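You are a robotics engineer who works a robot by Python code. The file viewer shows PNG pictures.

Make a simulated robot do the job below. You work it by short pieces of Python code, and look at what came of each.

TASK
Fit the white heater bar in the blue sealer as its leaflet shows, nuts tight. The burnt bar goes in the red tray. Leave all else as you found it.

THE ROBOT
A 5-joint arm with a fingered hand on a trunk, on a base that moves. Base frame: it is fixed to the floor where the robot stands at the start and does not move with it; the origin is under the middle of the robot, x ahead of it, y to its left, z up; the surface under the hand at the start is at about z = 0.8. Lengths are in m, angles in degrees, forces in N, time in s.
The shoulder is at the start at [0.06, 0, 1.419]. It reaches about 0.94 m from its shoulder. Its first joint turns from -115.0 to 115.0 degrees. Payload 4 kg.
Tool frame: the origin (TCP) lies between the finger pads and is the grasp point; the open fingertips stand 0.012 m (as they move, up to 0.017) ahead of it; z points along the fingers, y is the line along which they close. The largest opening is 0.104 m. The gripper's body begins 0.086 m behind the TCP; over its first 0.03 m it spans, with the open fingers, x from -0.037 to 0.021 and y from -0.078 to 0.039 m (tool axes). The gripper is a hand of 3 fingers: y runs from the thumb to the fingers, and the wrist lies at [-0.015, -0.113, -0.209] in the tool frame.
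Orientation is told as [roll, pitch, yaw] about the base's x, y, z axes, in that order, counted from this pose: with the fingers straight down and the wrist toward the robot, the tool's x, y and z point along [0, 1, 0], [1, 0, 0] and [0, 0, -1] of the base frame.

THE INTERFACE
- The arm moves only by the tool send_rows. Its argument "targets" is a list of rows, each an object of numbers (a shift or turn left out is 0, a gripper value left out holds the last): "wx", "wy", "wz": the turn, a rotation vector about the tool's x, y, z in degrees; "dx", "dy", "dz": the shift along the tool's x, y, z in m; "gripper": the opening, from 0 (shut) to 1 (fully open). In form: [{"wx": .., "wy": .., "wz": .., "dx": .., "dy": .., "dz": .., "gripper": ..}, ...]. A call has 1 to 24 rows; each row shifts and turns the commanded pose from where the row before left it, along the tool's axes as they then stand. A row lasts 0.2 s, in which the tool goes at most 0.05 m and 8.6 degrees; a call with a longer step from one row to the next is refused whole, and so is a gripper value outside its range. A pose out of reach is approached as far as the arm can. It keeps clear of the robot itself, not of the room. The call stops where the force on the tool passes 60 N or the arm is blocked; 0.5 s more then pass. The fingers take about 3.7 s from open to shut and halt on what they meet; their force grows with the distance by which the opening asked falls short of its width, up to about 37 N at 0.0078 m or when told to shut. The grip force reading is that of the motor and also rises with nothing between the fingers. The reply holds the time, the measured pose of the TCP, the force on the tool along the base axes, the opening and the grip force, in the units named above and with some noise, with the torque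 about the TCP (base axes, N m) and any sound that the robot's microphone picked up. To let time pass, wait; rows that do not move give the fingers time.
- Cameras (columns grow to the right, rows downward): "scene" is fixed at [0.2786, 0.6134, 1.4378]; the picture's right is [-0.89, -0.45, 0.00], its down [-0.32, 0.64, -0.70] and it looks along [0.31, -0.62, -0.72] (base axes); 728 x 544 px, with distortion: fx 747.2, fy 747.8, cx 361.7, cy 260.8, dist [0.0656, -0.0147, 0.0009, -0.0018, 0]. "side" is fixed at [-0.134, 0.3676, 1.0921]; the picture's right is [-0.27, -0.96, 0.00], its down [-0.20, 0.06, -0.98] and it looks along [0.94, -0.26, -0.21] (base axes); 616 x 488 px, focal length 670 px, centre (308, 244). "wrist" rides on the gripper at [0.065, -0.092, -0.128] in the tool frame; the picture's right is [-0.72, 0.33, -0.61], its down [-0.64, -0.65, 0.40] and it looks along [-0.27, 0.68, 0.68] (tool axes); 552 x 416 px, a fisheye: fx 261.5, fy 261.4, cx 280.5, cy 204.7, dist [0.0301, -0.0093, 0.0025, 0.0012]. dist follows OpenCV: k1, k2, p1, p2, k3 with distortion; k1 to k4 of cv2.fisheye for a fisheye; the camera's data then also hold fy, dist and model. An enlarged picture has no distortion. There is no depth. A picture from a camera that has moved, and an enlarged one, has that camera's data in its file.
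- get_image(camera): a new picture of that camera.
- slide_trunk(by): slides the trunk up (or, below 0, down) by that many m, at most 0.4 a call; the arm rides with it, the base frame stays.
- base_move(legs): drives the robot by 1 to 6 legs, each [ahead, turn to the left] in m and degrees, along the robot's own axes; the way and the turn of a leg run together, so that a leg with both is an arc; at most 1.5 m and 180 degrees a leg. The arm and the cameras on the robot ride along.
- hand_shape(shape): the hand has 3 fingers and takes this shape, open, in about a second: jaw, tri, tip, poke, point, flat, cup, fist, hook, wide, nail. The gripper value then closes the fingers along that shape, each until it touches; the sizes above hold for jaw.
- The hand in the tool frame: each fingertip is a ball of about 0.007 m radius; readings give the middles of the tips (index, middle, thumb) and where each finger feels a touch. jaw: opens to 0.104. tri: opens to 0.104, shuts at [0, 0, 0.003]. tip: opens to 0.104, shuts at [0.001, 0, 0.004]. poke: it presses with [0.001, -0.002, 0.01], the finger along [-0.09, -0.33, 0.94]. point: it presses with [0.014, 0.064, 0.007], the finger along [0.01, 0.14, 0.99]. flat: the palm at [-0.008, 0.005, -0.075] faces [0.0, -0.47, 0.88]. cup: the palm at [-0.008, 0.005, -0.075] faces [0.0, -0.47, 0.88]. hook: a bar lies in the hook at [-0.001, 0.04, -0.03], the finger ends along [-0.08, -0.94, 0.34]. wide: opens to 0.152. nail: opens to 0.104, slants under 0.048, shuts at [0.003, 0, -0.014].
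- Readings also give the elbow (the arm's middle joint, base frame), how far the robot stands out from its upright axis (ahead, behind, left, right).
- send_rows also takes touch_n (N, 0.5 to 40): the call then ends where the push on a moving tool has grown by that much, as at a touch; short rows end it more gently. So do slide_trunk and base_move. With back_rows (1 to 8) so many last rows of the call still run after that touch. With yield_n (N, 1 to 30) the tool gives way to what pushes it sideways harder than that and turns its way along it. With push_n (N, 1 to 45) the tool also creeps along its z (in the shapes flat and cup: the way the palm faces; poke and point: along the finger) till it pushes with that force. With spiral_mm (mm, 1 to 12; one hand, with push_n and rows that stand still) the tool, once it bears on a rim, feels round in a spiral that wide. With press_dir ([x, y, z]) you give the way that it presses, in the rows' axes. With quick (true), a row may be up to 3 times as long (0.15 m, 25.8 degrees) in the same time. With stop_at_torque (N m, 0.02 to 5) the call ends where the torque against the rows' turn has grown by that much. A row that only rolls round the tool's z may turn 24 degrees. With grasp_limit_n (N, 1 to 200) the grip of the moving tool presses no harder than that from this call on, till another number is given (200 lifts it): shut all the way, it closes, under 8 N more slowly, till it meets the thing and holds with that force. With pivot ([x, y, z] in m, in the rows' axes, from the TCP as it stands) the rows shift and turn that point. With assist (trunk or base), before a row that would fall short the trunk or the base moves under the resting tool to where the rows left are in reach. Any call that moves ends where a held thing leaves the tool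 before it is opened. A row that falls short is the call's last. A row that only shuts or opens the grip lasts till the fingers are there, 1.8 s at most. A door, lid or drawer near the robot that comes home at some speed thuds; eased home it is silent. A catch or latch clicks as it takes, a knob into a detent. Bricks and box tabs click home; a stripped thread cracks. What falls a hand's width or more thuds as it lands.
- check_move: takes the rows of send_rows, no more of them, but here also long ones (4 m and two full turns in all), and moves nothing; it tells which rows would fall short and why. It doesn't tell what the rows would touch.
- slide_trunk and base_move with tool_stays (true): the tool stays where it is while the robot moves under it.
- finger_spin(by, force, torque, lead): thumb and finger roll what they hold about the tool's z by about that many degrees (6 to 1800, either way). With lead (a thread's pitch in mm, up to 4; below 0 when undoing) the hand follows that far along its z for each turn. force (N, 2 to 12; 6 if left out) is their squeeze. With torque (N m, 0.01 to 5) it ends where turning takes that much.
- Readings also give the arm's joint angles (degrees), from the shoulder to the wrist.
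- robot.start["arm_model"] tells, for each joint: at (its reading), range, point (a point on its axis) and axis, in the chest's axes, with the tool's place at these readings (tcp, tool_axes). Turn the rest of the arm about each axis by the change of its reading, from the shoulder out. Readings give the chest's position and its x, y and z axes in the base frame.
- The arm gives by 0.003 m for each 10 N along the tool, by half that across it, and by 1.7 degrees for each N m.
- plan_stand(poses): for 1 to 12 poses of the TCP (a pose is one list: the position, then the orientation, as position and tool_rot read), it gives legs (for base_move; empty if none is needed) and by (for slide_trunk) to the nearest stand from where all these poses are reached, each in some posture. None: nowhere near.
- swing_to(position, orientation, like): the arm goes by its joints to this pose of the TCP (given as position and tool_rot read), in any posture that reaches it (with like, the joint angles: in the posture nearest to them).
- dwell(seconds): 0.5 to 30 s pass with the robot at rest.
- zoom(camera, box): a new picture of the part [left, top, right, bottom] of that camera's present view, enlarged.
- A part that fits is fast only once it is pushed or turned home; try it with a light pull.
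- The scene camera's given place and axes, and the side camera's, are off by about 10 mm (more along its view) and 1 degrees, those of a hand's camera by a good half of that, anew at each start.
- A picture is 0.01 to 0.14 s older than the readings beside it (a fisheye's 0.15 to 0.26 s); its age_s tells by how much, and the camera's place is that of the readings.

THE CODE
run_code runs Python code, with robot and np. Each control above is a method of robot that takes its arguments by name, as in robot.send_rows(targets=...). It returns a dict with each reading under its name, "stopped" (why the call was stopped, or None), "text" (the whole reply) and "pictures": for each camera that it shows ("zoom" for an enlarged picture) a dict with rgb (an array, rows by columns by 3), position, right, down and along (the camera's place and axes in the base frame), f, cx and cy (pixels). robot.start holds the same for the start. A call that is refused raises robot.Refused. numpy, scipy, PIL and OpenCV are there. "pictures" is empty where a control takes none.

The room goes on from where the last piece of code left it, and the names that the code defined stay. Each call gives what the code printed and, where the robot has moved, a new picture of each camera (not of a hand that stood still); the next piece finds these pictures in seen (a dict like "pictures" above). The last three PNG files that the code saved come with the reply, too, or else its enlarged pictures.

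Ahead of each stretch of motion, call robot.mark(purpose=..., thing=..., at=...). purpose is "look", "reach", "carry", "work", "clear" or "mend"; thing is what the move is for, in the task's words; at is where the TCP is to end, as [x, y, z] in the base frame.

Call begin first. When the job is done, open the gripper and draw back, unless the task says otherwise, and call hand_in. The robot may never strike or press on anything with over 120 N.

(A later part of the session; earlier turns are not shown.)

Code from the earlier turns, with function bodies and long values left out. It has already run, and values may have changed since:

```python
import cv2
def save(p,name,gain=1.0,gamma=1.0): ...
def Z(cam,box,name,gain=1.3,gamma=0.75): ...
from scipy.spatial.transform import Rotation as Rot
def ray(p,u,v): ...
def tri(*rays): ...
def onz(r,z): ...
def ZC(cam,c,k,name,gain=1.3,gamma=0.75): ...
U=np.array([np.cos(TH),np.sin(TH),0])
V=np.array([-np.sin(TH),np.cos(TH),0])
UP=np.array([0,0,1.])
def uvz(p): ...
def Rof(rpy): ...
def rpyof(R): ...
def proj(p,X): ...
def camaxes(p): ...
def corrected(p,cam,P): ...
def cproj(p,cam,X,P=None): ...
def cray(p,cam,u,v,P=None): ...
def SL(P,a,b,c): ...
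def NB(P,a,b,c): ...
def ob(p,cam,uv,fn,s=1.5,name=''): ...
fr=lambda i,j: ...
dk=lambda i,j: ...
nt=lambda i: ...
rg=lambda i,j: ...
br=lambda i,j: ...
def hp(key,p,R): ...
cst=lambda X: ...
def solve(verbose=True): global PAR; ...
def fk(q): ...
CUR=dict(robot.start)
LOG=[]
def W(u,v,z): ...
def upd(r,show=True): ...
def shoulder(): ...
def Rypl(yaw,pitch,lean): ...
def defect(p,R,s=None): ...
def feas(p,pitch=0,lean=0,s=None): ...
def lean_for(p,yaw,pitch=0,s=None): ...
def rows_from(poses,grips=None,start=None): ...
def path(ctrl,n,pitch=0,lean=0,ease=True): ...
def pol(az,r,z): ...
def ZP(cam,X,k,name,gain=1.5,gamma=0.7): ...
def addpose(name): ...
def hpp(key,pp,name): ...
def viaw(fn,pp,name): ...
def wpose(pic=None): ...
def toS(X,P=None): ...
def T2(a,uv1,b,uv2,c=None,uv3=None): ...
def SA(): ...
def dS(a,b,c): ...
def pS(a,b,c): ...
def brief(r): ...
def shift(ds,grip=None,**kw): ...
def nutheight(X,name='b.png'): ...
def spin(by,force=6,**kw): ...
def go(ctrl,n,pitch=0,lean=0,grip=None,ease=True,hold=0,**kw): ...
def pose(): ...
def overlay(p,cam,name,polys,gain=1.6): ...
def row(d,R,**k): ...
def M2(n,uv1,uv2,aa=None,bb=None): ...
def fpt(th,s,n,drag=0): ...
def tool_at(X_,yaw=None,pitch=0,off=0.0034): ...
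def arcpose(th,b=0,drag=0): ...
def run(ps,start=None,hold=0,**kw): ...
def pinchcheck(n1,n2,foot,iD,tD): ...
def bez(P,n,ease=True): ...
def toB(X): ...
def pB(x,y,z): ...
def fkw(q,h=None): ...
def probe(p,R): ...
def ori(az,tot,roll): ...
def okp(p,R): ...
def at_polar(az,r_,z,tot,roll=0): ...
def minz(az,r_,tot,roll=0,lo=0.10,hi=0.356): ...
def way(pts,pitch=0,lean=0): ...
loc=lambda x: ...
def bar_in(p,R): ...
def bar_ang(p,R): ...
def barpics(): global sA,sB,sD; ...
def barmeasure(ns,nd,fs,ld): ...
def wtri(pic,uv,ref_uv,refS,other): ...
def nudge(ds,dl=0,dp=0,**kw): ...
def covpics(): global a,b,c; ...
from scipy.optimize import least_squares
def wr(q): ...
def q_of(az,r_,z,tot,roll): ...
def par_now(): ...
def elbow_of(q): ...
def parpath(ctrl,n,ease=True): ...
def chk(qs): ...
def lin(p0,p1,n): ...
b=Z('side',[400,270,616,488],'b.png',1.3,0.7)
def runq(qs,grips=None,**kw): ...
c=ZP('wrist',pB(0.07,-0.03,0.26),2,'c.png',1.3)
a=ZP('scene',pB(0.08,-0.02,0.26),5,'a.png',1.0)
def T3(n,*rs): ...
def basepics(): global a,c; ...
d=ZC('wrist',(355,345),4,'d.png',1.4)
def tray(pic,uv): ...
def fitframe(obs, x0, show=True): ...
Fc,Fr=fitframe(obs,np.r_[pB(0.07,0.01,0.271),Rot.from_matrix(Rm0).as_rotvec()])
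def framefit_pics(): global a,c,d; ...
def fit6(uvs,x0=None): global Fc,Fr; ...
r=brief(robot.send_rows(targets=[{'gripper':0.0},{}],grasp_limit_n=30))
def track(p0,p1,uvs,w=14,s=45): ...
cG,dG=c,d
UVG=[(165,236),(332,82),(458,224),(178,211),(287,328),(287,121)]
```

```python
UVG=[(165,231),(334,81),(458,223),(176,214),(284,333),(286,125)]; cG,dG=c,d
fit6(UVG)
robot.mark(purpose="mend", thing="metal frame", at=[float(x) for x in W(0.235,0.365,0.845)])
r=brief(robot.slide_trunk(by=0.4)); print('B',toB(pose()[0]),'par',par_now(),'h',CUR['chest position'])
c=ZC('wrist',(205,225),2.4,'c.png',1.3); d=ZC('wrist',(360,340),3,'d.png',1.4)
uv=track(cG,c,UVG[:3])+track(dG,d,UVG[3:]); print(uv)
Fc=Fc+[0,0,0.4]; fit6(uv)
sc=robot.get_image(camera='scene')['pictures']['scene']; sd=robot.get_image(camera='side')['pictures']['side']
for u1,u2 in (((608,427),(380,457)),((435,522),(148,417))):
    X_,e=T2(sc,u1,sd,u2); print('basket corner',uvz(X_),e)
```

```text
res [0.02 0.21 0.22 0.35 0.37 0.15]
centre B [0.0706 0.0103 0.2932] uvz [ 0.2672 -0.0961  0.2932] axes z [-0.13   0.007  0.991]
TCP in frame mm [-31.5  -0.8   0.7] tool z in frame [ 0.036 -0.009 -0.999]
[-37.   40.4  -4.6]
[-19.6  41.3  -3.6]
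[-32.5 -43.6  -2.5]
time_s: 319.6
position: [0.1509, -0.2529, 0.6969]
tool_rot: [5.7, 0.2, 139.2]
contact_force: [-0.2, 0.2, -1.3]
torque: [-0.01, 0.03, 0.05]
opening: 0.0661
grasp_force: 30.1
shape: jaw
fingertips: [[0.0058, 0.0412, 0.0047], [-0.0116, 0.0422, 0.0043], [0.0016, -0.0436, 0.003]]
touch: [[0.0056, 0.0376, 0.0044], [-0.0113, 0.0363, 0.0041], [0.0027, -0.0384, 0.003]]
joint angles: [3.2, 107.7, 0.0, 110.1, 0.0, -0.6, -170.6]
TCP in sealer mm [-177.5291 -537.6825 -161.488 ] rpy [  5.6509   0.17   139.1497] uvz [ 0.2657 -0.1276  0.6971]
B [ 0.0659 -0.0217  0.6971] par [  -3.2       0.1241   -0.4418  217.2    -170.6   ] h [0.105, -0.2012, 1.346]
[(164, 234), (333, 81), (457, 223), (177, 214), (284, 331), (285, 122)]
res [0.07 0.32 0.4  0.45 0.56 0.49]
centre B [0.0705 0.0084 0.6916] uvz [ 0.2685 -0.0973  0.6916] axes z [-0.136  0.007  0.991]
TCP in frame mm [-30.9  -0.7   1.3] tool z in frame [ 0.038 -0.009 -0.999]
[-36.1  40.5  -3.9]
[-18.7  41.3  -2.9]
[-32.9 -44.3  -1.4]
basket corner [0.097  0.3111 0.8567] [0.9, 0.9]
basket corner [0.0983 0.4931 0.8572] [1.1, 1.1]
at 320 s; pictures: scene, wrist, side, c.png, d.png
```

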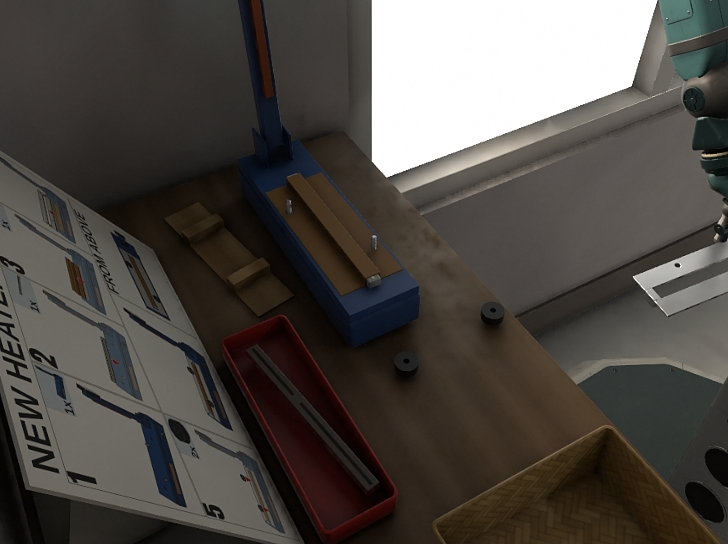

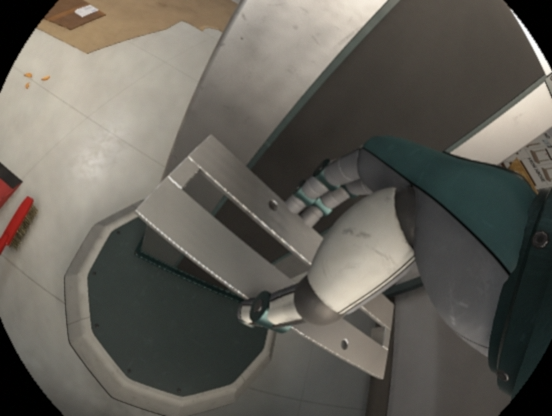

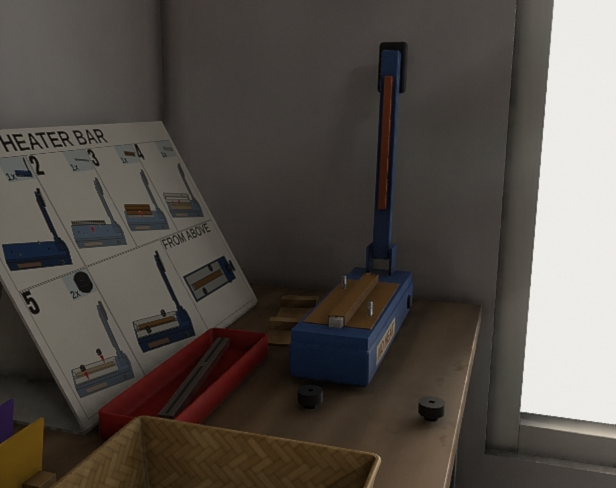

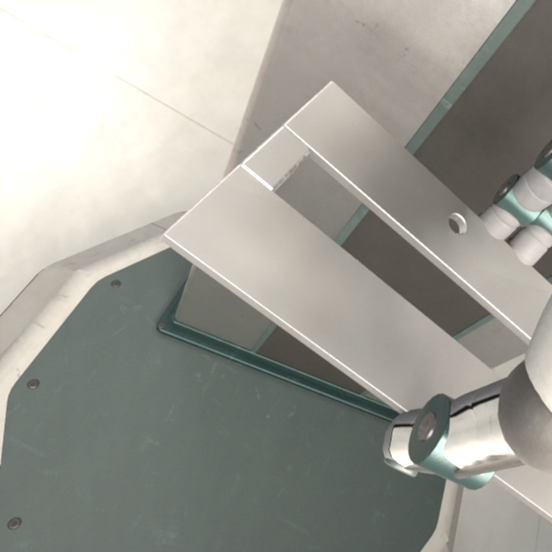

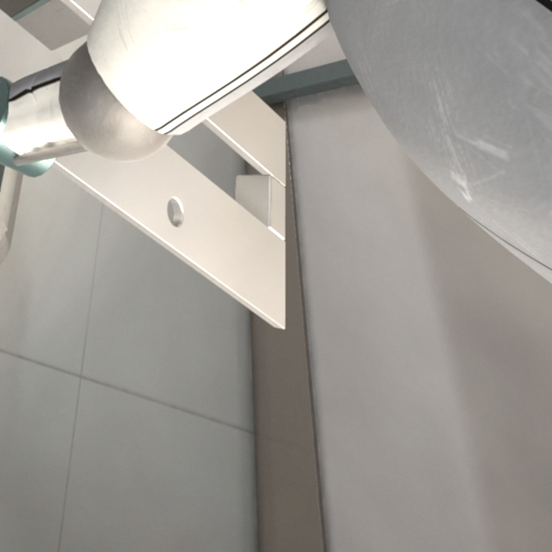

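```python
p,R=pose(); Gp=R.T@(Fc-p); GR=R.T@Fr
def fr_of(q):
    p,R=fkw(q); return p+R@Gp,R@GR
def fpts(q,M):
    c_,R_=fr_of(q); return c_+np.array(M)@R_.T/1000
def solve_ramp(up,zlow,x0=(90,0.36,-0.3,143,25)):
    def res(x):
        q=q_of(*x); P=fpts(q,[(102.5,0,-15.4),(-113.5,0,-15.4),(0,40,0),(0,-40,0)])
        return np.r_[P[0]-up,P[1][2]-zlow,P[2][2]-P[3][2]]*1000
    s=least_squares(res,x0,x_scale=[1,0.01,0.01,1,1],diff_step=1e-4); return s.x
xr=solve_ramp(pS(-85,0,12.4),0.8007); print(xr)
CORN=[(s,y,z) for s in (-113.5,113.5) for y,z in ((-37.75,-3.3),(37.75,-3.3),(0,-15.4))]
q=q_of(*xr); print([uvz(x).round(3) for x in fpts(q,CORN)],uvz(fkw(q)[0]),rpyof(fkw(q)[1]))
xe=xr+[0,0,0.03,0,0]
qs=parpath([(0,0.24,-0.40,205,-150),(35,0.24,-0.16,170,-70),(xr[0]-6,xr[1]-0.02,xr[2]+0.17,xr[3]+2,xr[4]-6),xe],24)
for q in qs:
    P=fpts(q,CORN); Pu=np.array([uvz(x) for x in P]); Pb=np.array([toB(x) for x in P]); c_,R_=fr_of(q)
    print(q.round(0)[[0,1,3,5,6]],'tcp',uvz(fkw(q)[0]).round(3),'vmax',Pu[:,1].max().round(3),'zmin',Pu[:,2].min().round(3),'zlong',Pu[3:,2].min().round(3),'xmin',Pb[:,0].min().round(3),'up',R_[2].round(2),'elb u',uvz(elbow_of(q))[0].round(3))
print(chk(qs))
```

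```text
[ 89.4814   0.3237  -0.3017 138.3393 -32.9316]
[array([0.194, 0.275, 0.812]), array([0.157, 0.341, 0.812]), array([0.179, 0.31 , 0.801]), array([0.381, 0.38 , 0.886]), array([0.344, 0.446, 0.886]), array([0.366, 0.415, 0.875])] [0.2429 0.3451 0.8434] [-21.1803   0.2276  85.0358]
min rows 16.5
[   3.  106.  110.   -1. -168.] tcp [ 0.281 -0.128  0.7  ] vmax 0.018 zmin 0.661 zlong 0.661 xmin 0.027 up [-0.16 -0.02  0.99] elb u 0.574
[   2.  103.  112.   -1. -164.] tcp [ 0.307 -0.129  0.707] vmax 0.016 zmin 0.663 zlong 0.663 xmin 0.049 up [-0.19 -0.07  0.98] elb u 0.581
[  -1.   99.  114.   -3. -157.] tcp [ 0.337 -0.129  0.72 ] vmax 0.014 zmin 0.67 zlong 0.67 xmin 0.074 up [-0.24 -0.15  0.96] elb u 0.587
[  -4.   95.  116.   -5. -149.] tcp [ 0.364 -0.125  0.736] vmax 0.015 zmin 0.682 zlong 0.682 xmin 0.097 up [-0.26 -0.23  0.94] elb u 0.591
[  -7.   91.  119.   -8. -141.] tcp [ 0.389 -0.117  0.753] vmax 0.019 zmin 0.697 zlong 0.697 xmin 0.117 up [-0.27 -0.32  0.91] elb u 0.592
[ -11.   86.  122.  -10. -133.] tcp [ 0.412 -0.104  0.771] vmax 0.028 zmin 0.714 zlong 0.714 xmin 0.137 up [-0.26 -0.4   0.88] elb u 0.589
[ -16.   82.  124.  -13. -124.] tcp [ 0.433 -0.086  0.79 ] vmax 0.041 zmin 0.735 zlong 0.735 xmin 0.156 up [-0.23 -0.47  0.85] elb u 0.581
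[ -21.   78.  127.  -16. -115.] tcp [ 0.451 -0.063  0.81 ] vmax 0.061 zmin 0.761 zlong 0.761 xmin 0.174 up [-0.17 -0.54  0.83] elb u 0.569
[ -26.   74.  129.  -19. -107.] tcp [ 0.466 -0.035  0.83 ] vmax 0.085 zmin 0.789 zlong 0.789 xmin 0.188 up [-0.1  -0.58  0.81] elb u 0.552
[-31.  70. 131. -21. -98.] tcp [ 0.475 -0.004  0.848] vmax 0.113 zmin 0.817 zlong 0.817 xmin 0.199 up [-0.02 -0.6   0.8 ] elb u 0.532
[-36.  66. 132. -23. -91.] tcp [0.479 0.029 0.864] vmax 0.144 zmin 0.833 zlong 0.845 xmin 0.206 up [ 0.05 -0.59  0.8 ] elb u 0.51
[-41.  63. 133. -26. -84.] tcp [0.478 0.063 0.878] vmax 0.175 zmin 0.842 zlong 0.87 xmin 0.207 up [ 0.12 -0.57  0.81] elb u 0.486
[-46.  61. 134. -28. -77.] tcp [0.472 0.097 0.891] vmax 0.207 zmin 0.851 zlong 0.893 xmin 0.205 up [ 0.18 -0.54  0.82] elb u 0.462
[-51.  59. 134. -30. -71.] tcp [0.462 0.131 0.902] vmax 0.238 zmin 0.86 zlong 0.914 xmin 0.197 up [ 0.24 -0.5   0.84] elb u 0.438
[-56.  57. 134. -32. -65.] tcp [0.448 0.164 0.912] vmax 0.269 zmin 0.868 zlong 0.931 xmin 0.186 up [ 0.28 -0.44  0.85] elb u 0.414
[-61.  56. 133. -33. -60.] tcp [0.431 0.195 0.92 ] vmax 0.298 zmin 0.875 zlong 0.946 xmin 0.17 up [ 0.31 -0.39  0.87] elb u 0.391
[-65.  56. 133. -36. -55.] tcp [0.409 0.225 0.926] vmax 0.326 zmin 0.882 zlong 0.958 xmin 0.15 up [ 0.33 -0.32  0.89] elb u 0.368
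[-70.  56. 132. -38. -50.] tcp [0.385 0.252 0.93 ] vmax 0.352 zmin 0.886 zlong 0.965 xmin 0.126 up [ 0.35 -0.26  0.9 ] elb u 0.345
[-74.  56. 131. -40. -46.] tcp [0.357 0.277 0.931] vmax 0.377 zmin 0.886 zlong 0.967 xmin 0.1 up [ 0.35 -0.2   0.91] elb u 0.323
[-79.  57. 129. -42. -42.] tcp [0.328 0.299 0.928] vmax 0.399 zmin 0.884 zlong 0.964 xmin 0.07 up [ 0.35 -0.14  0.92] elb u 0.301
[-83.  60. 127. -44. -39.] tcp [0.297 0.318 0.921] vmax 0.418 zmin 0.876 zlong 0.956 xmin 0.04 up [ 0.35 -0.08  0.93] elb u 0.279
[-87.  63. 123. -47. -35.] tcp [0.268 0.334 0.905] vmax 0.434 zmin 0.862 zlong 0.938 xmin 0.01 up [ 0.34 -0.03  0.94] elb u 0.259
[-89.  67. 120. -48. -34.] tcp [0.25  0.342 0.886] vmax 0.443 zmin 0.843 zlong 0.918 xmin -0.008 up [ 0.33 -0.01  0.94] elb u 0.247
[-89.  69. 118. -49. -33.] tcp [0.243 0.345 0.873] vmax 0.446 zmin 0.831 zlong 0.905 xmin -0.015 up [ 0.33 -0.    0.95] elb u 0.242
every row is in reach
at 320 s; pictures: scene, wrist, side
```

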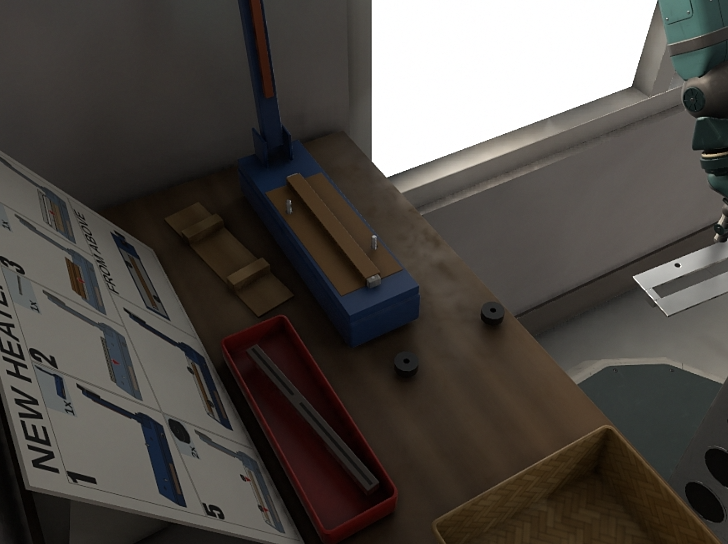

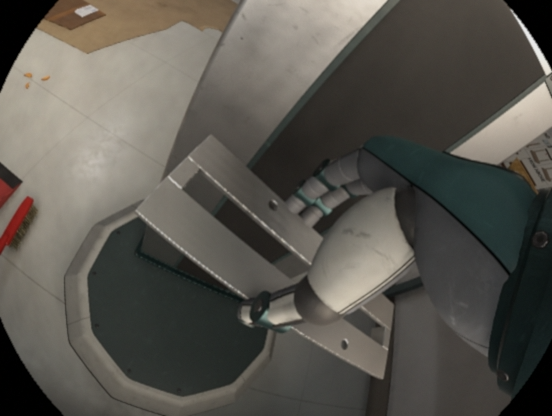

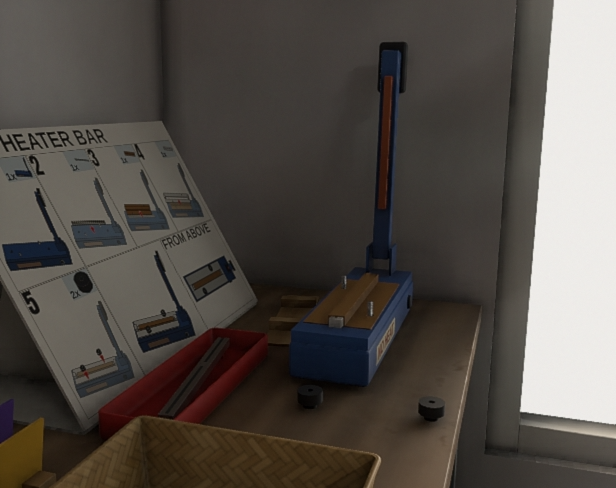

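```python
r=runq(qs)
def ramppics():
    global a,b,c,d
    X_=W(0.275,0.365,0.855)
    c=ZC('wrist',(205,225),2.4,'c.png',1.3); d=ZC('wrist',(360,340),3,'d.png',1.6)
    a=ZP('scene',X_,2.2,'a.png',1.6); b=ZP('side',X_,2.4,'b.png',1.8)
ramppics()
uv=track(cG,c,UVG[:3])+track(dG,d,UVG[3:]); print(uv)
```

```text
time_s: 324.9
position: [0.3911, 0.1533, 0.8727]
tool_rot: [-21.0, 0.3, 84.9]
contact_force: [0.0, -0.4, -2.0]
torque: [0.02, 0.01, 0.0]
opening: 0.0661
grasp_force: 30.0
shape: jaw
fingertips: [[0.0058, 0.0412, 0.0047], [-0.0107, 0.0419, 0.0046], [0.0002, -0.0429, 0.0026]]
touch: [[0.0056, 0.0382, 0.0033], [-0.0098, 0.0381, 0.0043], [0.0004, -0.0382, 0.0027]]
joint angles: [-89.5, 69.3, 0.0, 117.9, 0.0, -48.7, -32.7]
TCP in sealer mm [-200.3476  -66.0468   14.561 ] rpy [-21.031    0.2983  84.9233] uvz [0.2421 0.344  0.8732]
B [0.0698 0.4499 0.8733] par [ 89.5      0.3231  -0.2714 138.5    -32.7   ] h 1.3459
[(159, 236), (333, 83), (426, 257), (180, 221), (290, 338), (241, 145)]
at 325 s; pictures: scene, wrist, side, d.png, a.png, b.png
```

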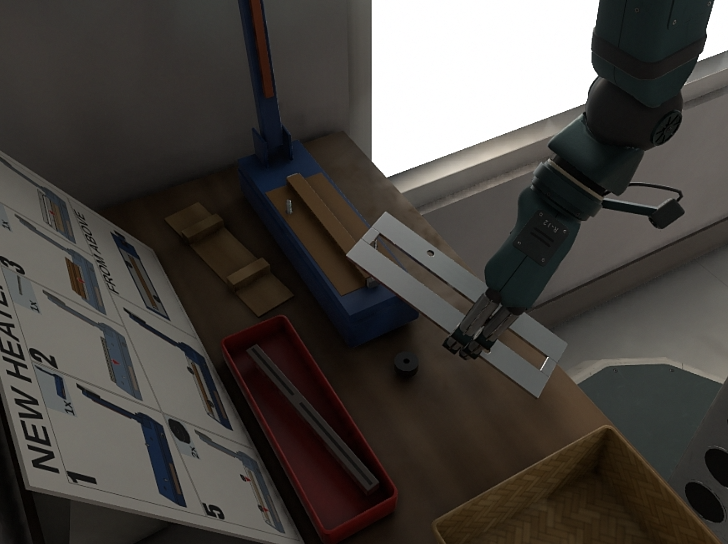

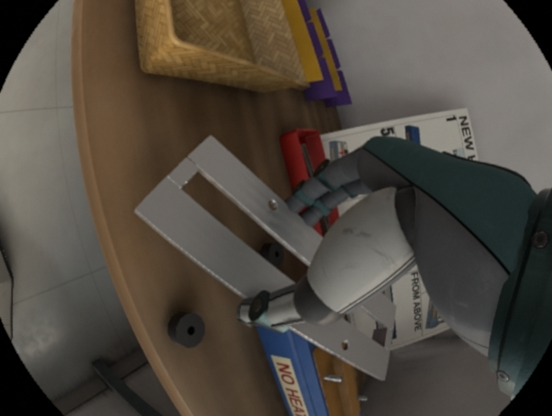

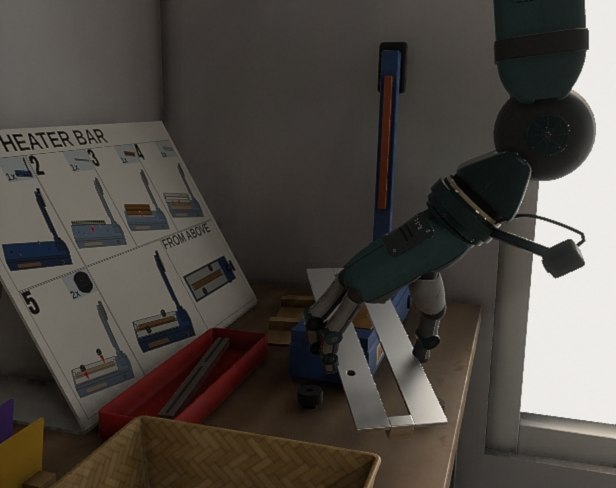

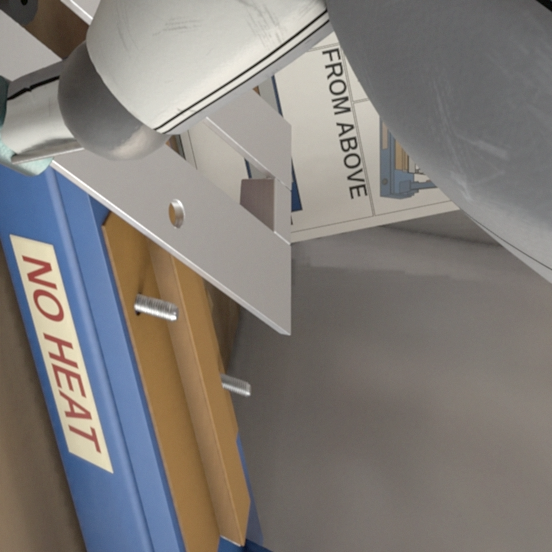

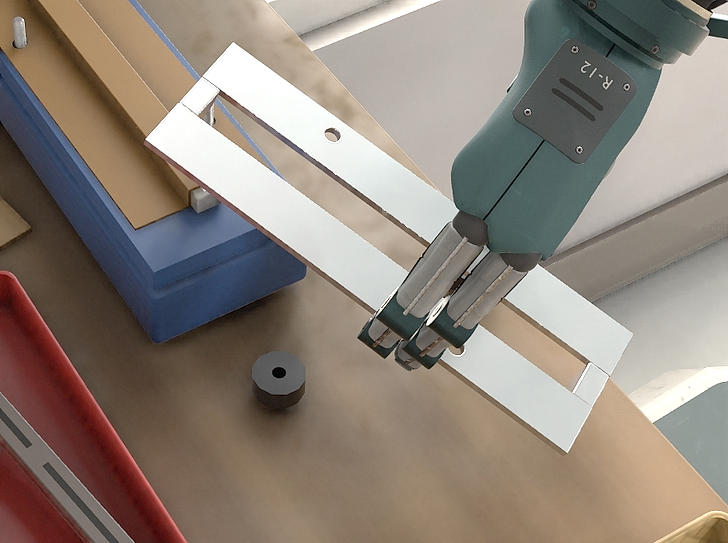

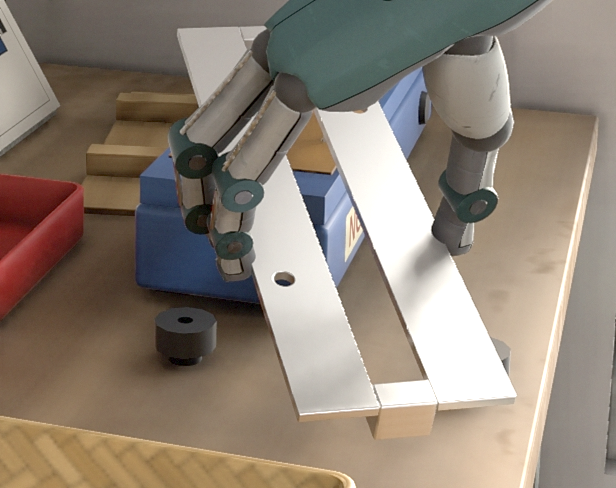

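```python
def fitF(sc_,sd_,x0=None,aa=None,bb=None):
    global Fc,Fr
    obs=[(cray(aa or a,'scene',*uv),m) for uv,m in sc_]+[(cray(bb or b,'side',*uv),m) for uv,m in sd_]
    Fc,Fr=fitframe(obs,np.r_[Fc,Rot.from_matrix(Fr).as_rotvec()] if x0 is None else x0)
    p,R=pose()
    print('centre uvz',uvz(Fc),'axes z',Fr[2].round(3),'y az',np.degrees(np.arctan2(Fr[:,1]@V,Fr[:,1]@U)).round(2))
    print('TCP in frame mm',(Fr.T@(p-Fc)*1000).round(1),'tool z in frame',(Fr.T@R[:,2]).round(3))
    print('tips',[(Fr.T@(p+R@np.array(t)-Fc)*1000).round(1) for t in CUR['fingertips']])
def FP(s,y,z): return Fc+Fr@np.array([s,y,z])/1000
Fc,Fr=fr_of(CUR['joint angles'])
fitF([((145,139),(113.5,37.75,0)),((234,41),(113.5,-37.75,0)),((568,452),(-113.5,37.75,0)),((633,333),(-113.5,-37.75,0)),((333,134),(50,-28,0))],
     [((178,29),(113.5,37.75,0)),((299,414),(-113.5,37.75,0)),((515,397),(-113.5,-37.75,0)),((284,278),(-50,28,0))])
print('upper block',toS(FP(102.5,0,-15.4)),'lower',uvz(FP(-113.5,0,-15.4)))
pk,Rk=fkw(CUR['joint angles']); Gp=Rk.T@(Fc-pk); GR=Rk.T@Fr
xr=solve_ramp(pS(-85,0,12.4),0.8007,x0=par_now()); print(par_now(),xr)
```

```text
res [0.3  0.42 0.42 0.45 0.2  0.31 0.16 0.72 0.33]
centre uvz [0.268  0.3578 0.8826] axes z [0.339 0.003 0.941] y az 118.5
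TCP in frame mm [-30.8   0.2   1. ] tool z in frame [ 0.022 -0.008 -1.   ]
tips [array([-36.6,  41.3,  -4.1]), array([-20.1,  42.1,  -3.7]), array([-30.9, -42.7,  -1.2])]
upper block [-84.9795  -3.9613  44.2495] lower [0.1786 0.3095 0.8297]
[ 89.5      0.3231  -0.2714 138.5    -32.7   ] [ 89.5263   0.3303  -0.3004 138.9796 -31.6884]
at 325 s; pictures: none, as the robot has not moved
```

```python
p0=par_now()
qs=[q_of(*(p0+(xr-p0)*np.array([s2,s2,s,s2,s2]))) for s,s2 in ((0.13,0.25),(0.29,0.5),(0.45,0.75),(0.61,1),(0.75,1),(0.85,1),(0.92,1),(0.97,1),(1.0,1))]
r=runq(qs+[qs[-1]]*3,touch_n=2.5)
a0,b0=a,b
ramppics()
```

```text
time_s: 327.5
position: [0.3945, 0.1592, 0.8439]
tool_rot: [-20.2, 0.5, 84.3]
contact_force: [-0.5, -0.4, -1.9]
mean force: [-0.37, 0.14, -0.97]
torque: [-0.01, 0.06, -0.03]
opening: 0.0661
grasp_force: 30.5
shape: jaw
fingertips: [[0.0058, 0.0412, 0.0047], [-0.0107, 0.0419, 0.0046], [0.0002, -0.0429, 0.0026]]
touch: [[0.0056, 0.0382, 0.0045], [-0.0097, 0.0379, 0.0044], [0.0004, -0.0379, 0.0026]]
joint angles: [-89.6, 74.1, 0.0, 112.8, 0.0, -47.9, -31.8]
TCP in sealer mm [-201.6948  -59.6248  -14.2699] rpy [-20.2449   0.5273  84.3265] uvz [0.2407 0.3504 0.8443]
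B [0.0689 0.4564 0.8445] par [ 89.6      0.3309  -0.2994 139.     -31.8   ] h 1.3459
at 328 s; pictures: scene, wrist, side, d.png, a.png, b.png
```

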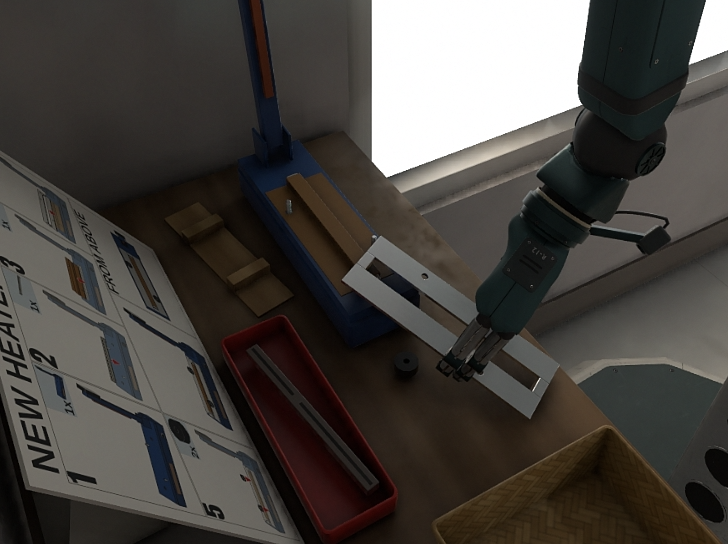

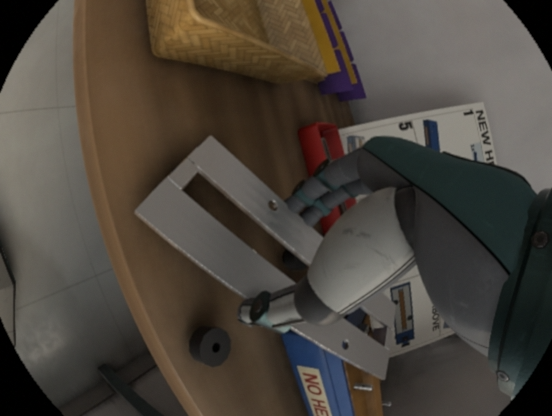

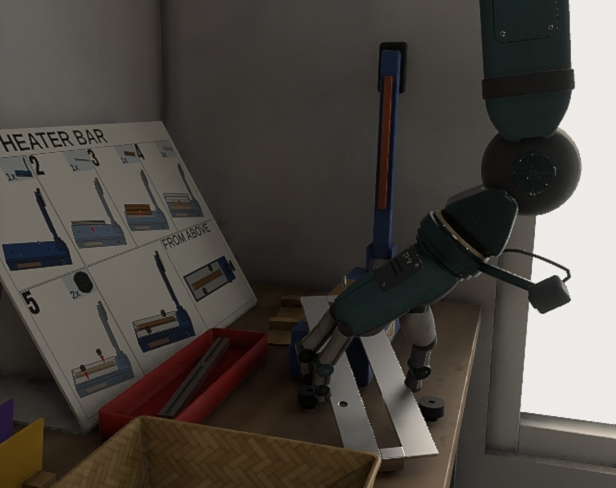

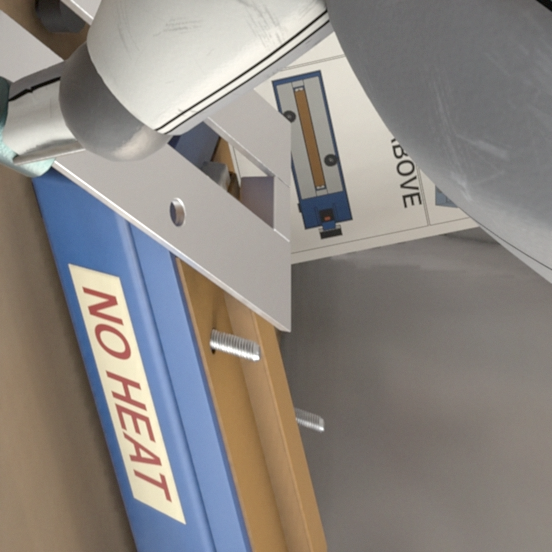

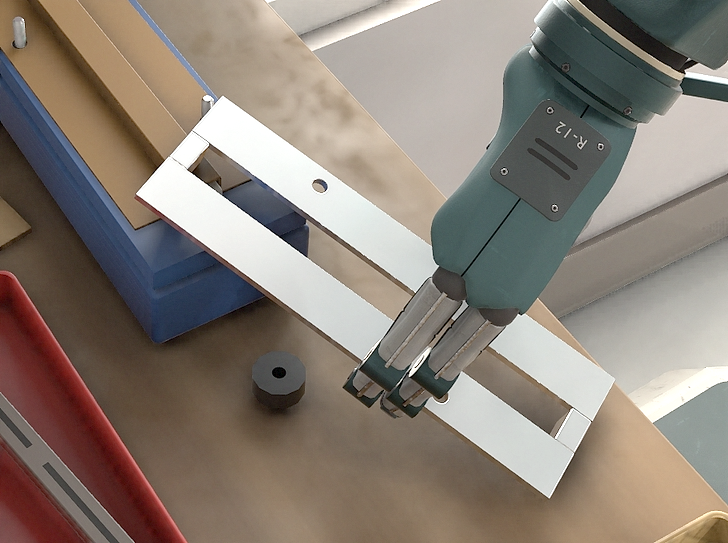

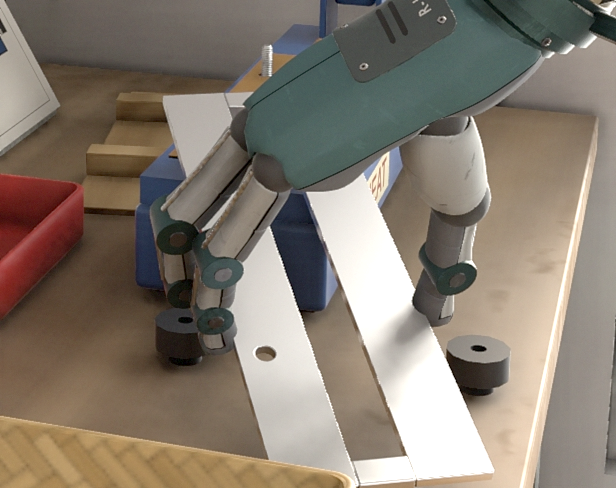

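```python
fitF([((135,194),(113.5,37.75,0)),((223,95),(113.5,-37.75,0)),((551,497),(-113.5,37.75,0)),((615,378),(-113.5,-37.75,0)),((320,185),(50,-28,0))],
     [((163,96),(113.5,37.75,0)),((494,472),(-113.5,-37.75,0)),((265,353),(-50,28,0))])
print('upper block',toS(FP(102.5,0,-15.4)),'lower',uvz(FP(-113.5,0,-15.4)))
print([(l['opening'],l['grasp_force'],l['fingertips']) for l in LOG if l.get('shape')=='tip'][::4])
```

```text
res [0.46 0.42 0.55 0.37 0.27 0.22 0.51 0.19]
centre uvz [0.2663 0.3638 0.8531] axes z [ 0.325 -0.003  0.946] y az 118.53
TCP in frame mm [-30.2   0.5   1.1] tool z in frame [ 0.023 -0.01  -1.   ]
tips [array([-35.5,  41.7,  -4.1]), array([-19. ,  42.2,  -3.6]), array([-30.7, -42.5,  -1. ])]
upper block [-86.4199   2.3365  13.1729] lower [0.1765 0.3148 0.8016]
[(0.1029, 0.1, [[0.0012, 0.058, 0.0032], [-0.0091, -0.0041, -0.0427], [-0.0007, -0.0583, 0.0019]]), (0.037, 0.0, [[0.0001, 0.0244, 0.0032], [-0.0094, -0.0035, -0.0474], [0.0, -0.0253, 0.0035]]), (0.0196, 5.9, [[0.0003, 0.0171, 0.004], [-0.0097, -0.0038, -0.0555], [0.0003, -0.0178, 0.0029]]), (0.0247, 4.7, [[-0.0002, 0.0173, 0.0027], [-0.0085, -0.004, -0.0531], [0.0007, -0.019, 0.0023]]), (0.0383, 0.1, [[-0.0011, 0.0262, 0.0037], [-0.0083, -0.0037, -0.0479], [-0.0001, -0.028, 0.0035]]), (0.0281, 0.1, [[-0.0001, 0.0217, 0.0042], [-0.0094, -0.0033, -0.0493], [0.0004, -0.0236, 0.0028]]), (0.0211, 2.8, [[0.0015, 0.0177, 0.004], [-0.0092, -0.0029, -0.0539], [-0.0002, -0.0198, 0.0032]]), (0.0388, 0.1, [[0.0, 0.0259, 0.0038], [-0.0092, -0.0033, -0.0459], [-0.0016, -0.0272, 0.0019]]), (0.0133, 9.7, [[0.0002, 0.0138, 0.004], [-0.009, -0.0018, -0.0582], [0.0002, -0.0158, 0.0022]])]
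at 328 s; pictures: none, as the robot has not moved
```

```python
shift([dS(0,-0.8,-0.9)])
r=brief(robot.send_rows(targets=[{'gripper':0.88}],grasp_limit_n=7.9))
TI=np.array([0.0003,0.044,0.0038]); TT=np.array([0.0,-0.044,0.0028])
def pinch_par(M,yaz,x0=None,tilt=0):
    ydir=np.cos(np.radians(yaz))*U+np.sin(np.radians(yaz))*V; xdir=np.cross(ydir,UP)
    def res(x):
        p,R=fkw(q_of(*x)); ax=R@(TI-TT)
        return np.r_[p+R@(TI+TT)/2-M,ax@xdir,ax[2]-0.088*tilt]*1000
    return least_squares(res,par_now() if x0 is None else x0,x_scale=[1,0.01,0.01,1,1],diff_step=1e-4).x
xp=pinch_par(FP(103,0,-1.65),118.5); print(xp,rpyof(fkw(q_of(*xp))[1]))
robot.mark(purpose="mend", thing="metal frame", at=[float(x) for x in fkw(q_of(*xp))[0]])
x1=pinch_par(FP(-25,0,45),118.5); x2=pinch_par(FP(92,0,36),118.5)
qs=parpath([x1,x2],8)
runq(qs)
r=brief(robot.hand_shape(shape='tip'))
ramppics()
```

```text
time_s: 328.0
position: [0.3936, 0.1596, 0.8434]
tool_rot: [-20.2, 0.5, 84.3]
contact_force: [1.8, 1.5, -0.1]
torque: [0.04, 0.02, -0.04]
opening: 0.0661
grasp_force: 30.1
shape: jaw
fingertips: [[0.0058, 0.0412, 0.0047], [-0.0107, 0.0419, 0.0046], [0.0001, -0.0433, 0.0036]]
touch: [[0.0068, 0.0383, 0.0031], [-0.0099, 0.038, 0.0036], [0.0, -0.0383, 0.0024]]
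joint angles: [-89.6, 74.2, 0.0, 112.9, 0.0, -48.1, -31.8]
TCP in sealer mm [-201.857   -60.4046  -15.3711] rpy [-20.1957   0.4973  84.3131] uvz [0.2406 0.3496 0.8432]
time_s: 329.3
position: [0.3937, 0.1592, 0.8431]
tool_rot: [-20.2, 0.5, 84.3]
contact_force: [0.3, -0.3, 0.4]
mean force: [-0.07, 0.01, 0.07]
torque: [-0.04, 0.02, -0.01]
opening: 0.0913
grasp_force: 0.0
shape: jaw
fingertips: [[0.0057, 0.0526, 0.0041], [-0.0112, 0.0535, 0.0043], [-0.0007, -0.0529, 0.004]]
joint angles: [-89.6, 74.2, 0.0, 112.9, 0.0, -48.1, -31.8]
TCP in sealer mm [-201.7017  -60.5624  -15.5985] rpy [-20.2086   0.5099  84.3195] uvz [0.2407 0.3495 0.843 ]
[ 78.3491   0.3668  -0.2797 130.2501 -48.9605] [-35.1447  -0.6466  85.2151]
min rows 2.8
time_s: 331.3
position: [0.4958, 0.1502, 0.9196]
tool_rot: [-32.7, -0.6, 85.3]
contact_force: [-0.1, -0.2, -0.5]
torque: [0.06, -0.03, -0.03]
opening: 0.0917
grasp_force: 0.1
shape: jaw
fingertips: [[0.0057, 0.0526, 0.0041], [-0.0112, 0.0535, 0.0043], [-0.0007, -0.0529, 0.004]]
joint angles: [-80.2, 64.5, 0.0, 115.8, 0.0, -48.6, -46.3]
TCP in sealer mm [-111.9277  -11.3514   61.6422] rpy [-32.6853  -0.6257  85.3596] uvz [0.3304 0.3988 0.9202]
B [0.161  0.4997 0.9204] par [ 80.2      0.3577  -0.2423 131.7    -46.3   ] h 1.3459
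time_s: 332.2
position: [0.4958, 0.1498, 0.9195]
tool_rot: [-32.7, -0.6, 85.3]
contact_force: [-0.6, -0.4, 0.9]
torque: [-0.03, -0.04, -0.03]
opening: 0.0928
grasp_force: 0.0
shape: tip
fingertips: [[0.0, 0.0582, 0.0029], [-0.0089, -0.0024, -0.0465], [0.0003, -0.0596, 0.0018]]
joint angles: [-80.2, 64.6, 0.0, 115.8, 0.0, -48.7, -46.4]
TCP in sealer mm [-111.8325  -11.6815   61.3247] rpy [-32.7148  -0.6054  85.378 ] uvz [0.3305 0.3985 0.9199]
at 334 s; pictures: scene, wrist, side, d.png, a.png, b.png
```

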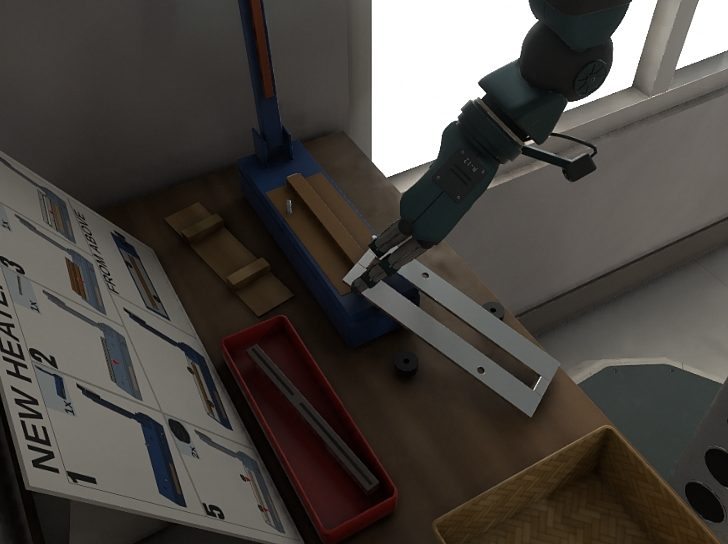

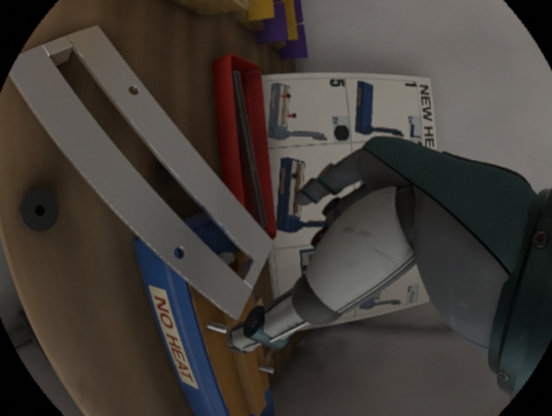

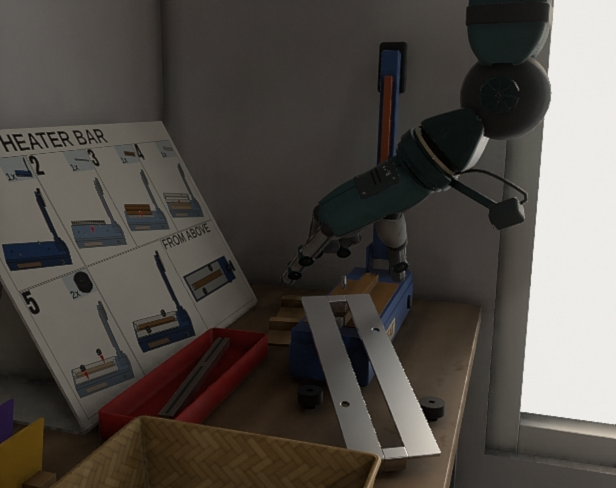

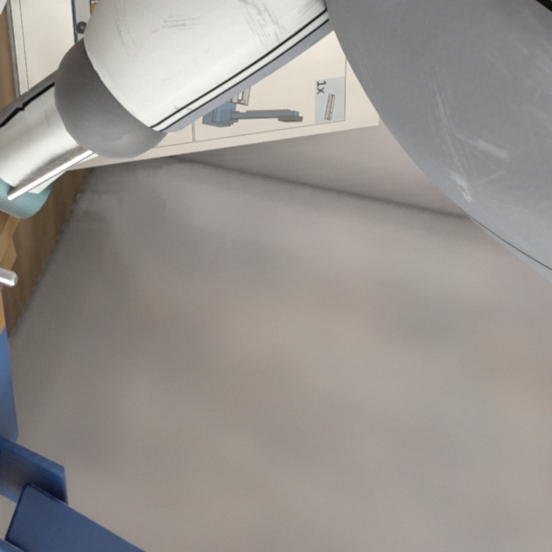

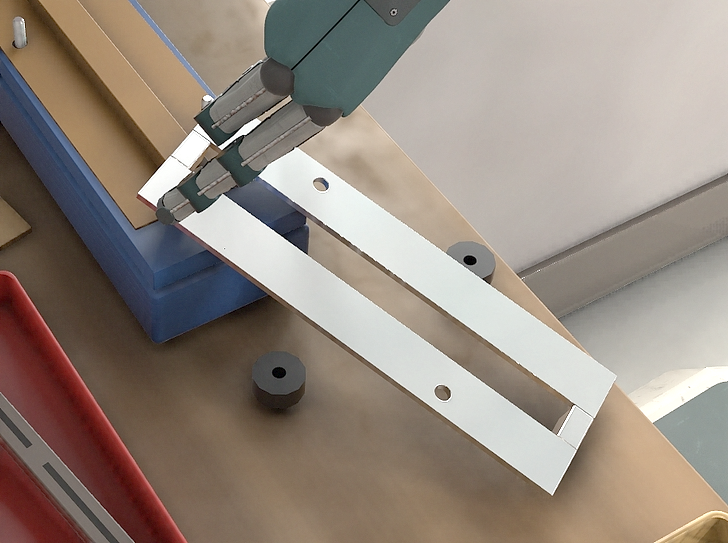

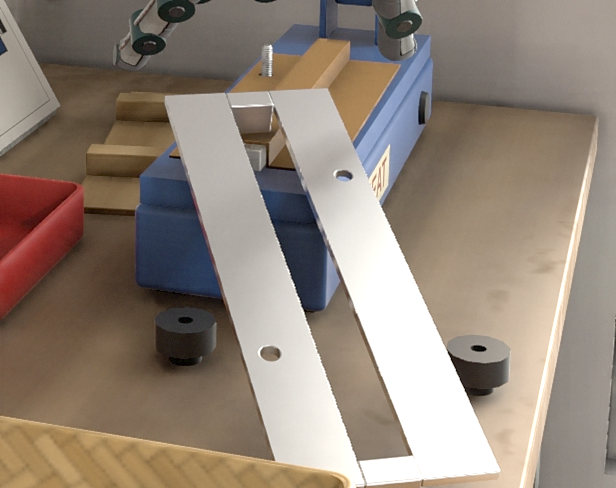

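```python
fitF([((137,192),(113.5,37.75,0)),((553,494),(-113.5,37.75,0)),((616,374),(-113.5,-37.75,0)),((321,184),(50,-28,0)),((443,392),(-50,28,0))],
     [((166,96),(113.5,37.75,0)),((329,88),(113.5,-37.75,0)),((500,471),(-113.5,-37.75,0)),((270,353),(-50,28,0)),((344,175),(50,-28,0))])
print('upper block',toS(FP(102.5,0,-15.4)),'lower',uvz(FP(-113.5,0,-15.4)))
p,R=pose()
b=ZP('side',p+[0,0,-0.01],4,'b.png',2.2)
c=ZC('wrist',(255,265),2.3,'c.png',2)
```

```text
res [0.28 0.35 0.67 0.28 0.19 0.11 0.55 0.3  0.26 0.21]
centre uvz [0.2673 0.3623 0.8528] axes z [0.323 0.002 0.946] y az 118.83
TCP in frame mm [90.6  1.4 40. ] tool z in frame [ 0.24   0.008 -0.971]
tips [array([91.4, 59.6, 37.7]), array([88. , -1.4, 87.3]), array([ 90.6, -58.2,  37.7])]
upper block [-85.6171   1.2475  12.7559] lower [0.1775 0.313  0.8016]
at 337 s; pictures: b.png, c.png
```

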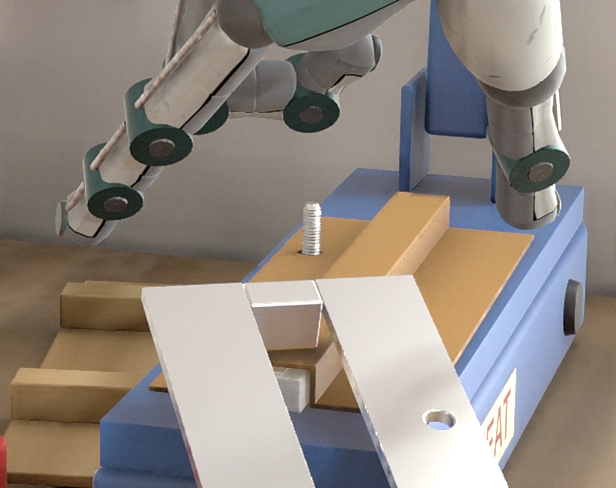

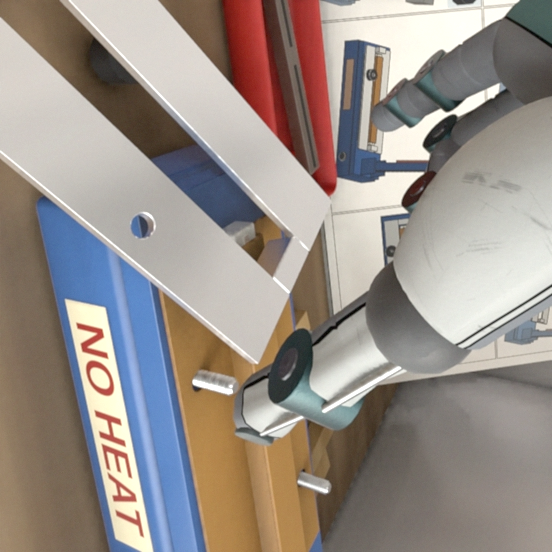

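```python
def offs():
    p,R=pose(); pk,Rk=fkw(CUR['joint angles']); return p-pk
print(offs())
x2=pinch_par(FP(102,0,9)-offs(),118.8); p0=par_now()
qs=[q_of(*(p0+(x2-p0)*s)) for s in (0.15,0.4,0.65,0.87,1)]
runq(qs,grips=[0.81]*5)
p,R=pose()
def pinchpics():
    global a,b,c
    p,R=pose()
    a=ZP('scene',p,4.5,'a.png',1.8); b=ZP('side',p+[0,0,0.005],4.5,'b.png',2.2); c=ZC('wrist',(270,265),2.5,'c.png',2)
pinchpics()
print('tips',[(Fr.T@(p+R@np.array(t)-Fc)*1000).round(1) for t in CUR['fingertips']])
```

```text
[-0.0003  0.0003  0.    ]
time_s: 341.3
position: [0.5165, 0.1484, 0.8976]
tool_rot: [-35.2, -0.9, 85.5]
contact_force: [-0.1, 1.2, -0.3]
torque: [-0.03, -0.02, -0.05]
opening: 0.0895
grasp_force: 0.1
shape: tip
fingertips: [[0.0014, 0.0459, 0.0062], [-0.0104, -0.0039, -0.046], [0.0001, -0.0503, 0.0031]]
joint angles: [-78.6, 69.4, 0.0, 111.3, 0.0, -50.7, -48.9]
TCP in sealer mm [-94.0438  -2.6558  38.9834] rpy [-35.244   -0.8604  85.4571] uvz [0.3483 0.4076 0.8976]
B [0.1795 0.5075 0.8977] par [ 78.6      0.3637  -0.2705 130.     -48.9   ] h 1.346
tips [array([102.7,  46.7,   6.7]), array([99.2, -3.8, 59.4]), array([102.9, -49.6,   8.8])]
at 341 s; pictures: scene, wrist, side, a.png, b.png, c.png
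```

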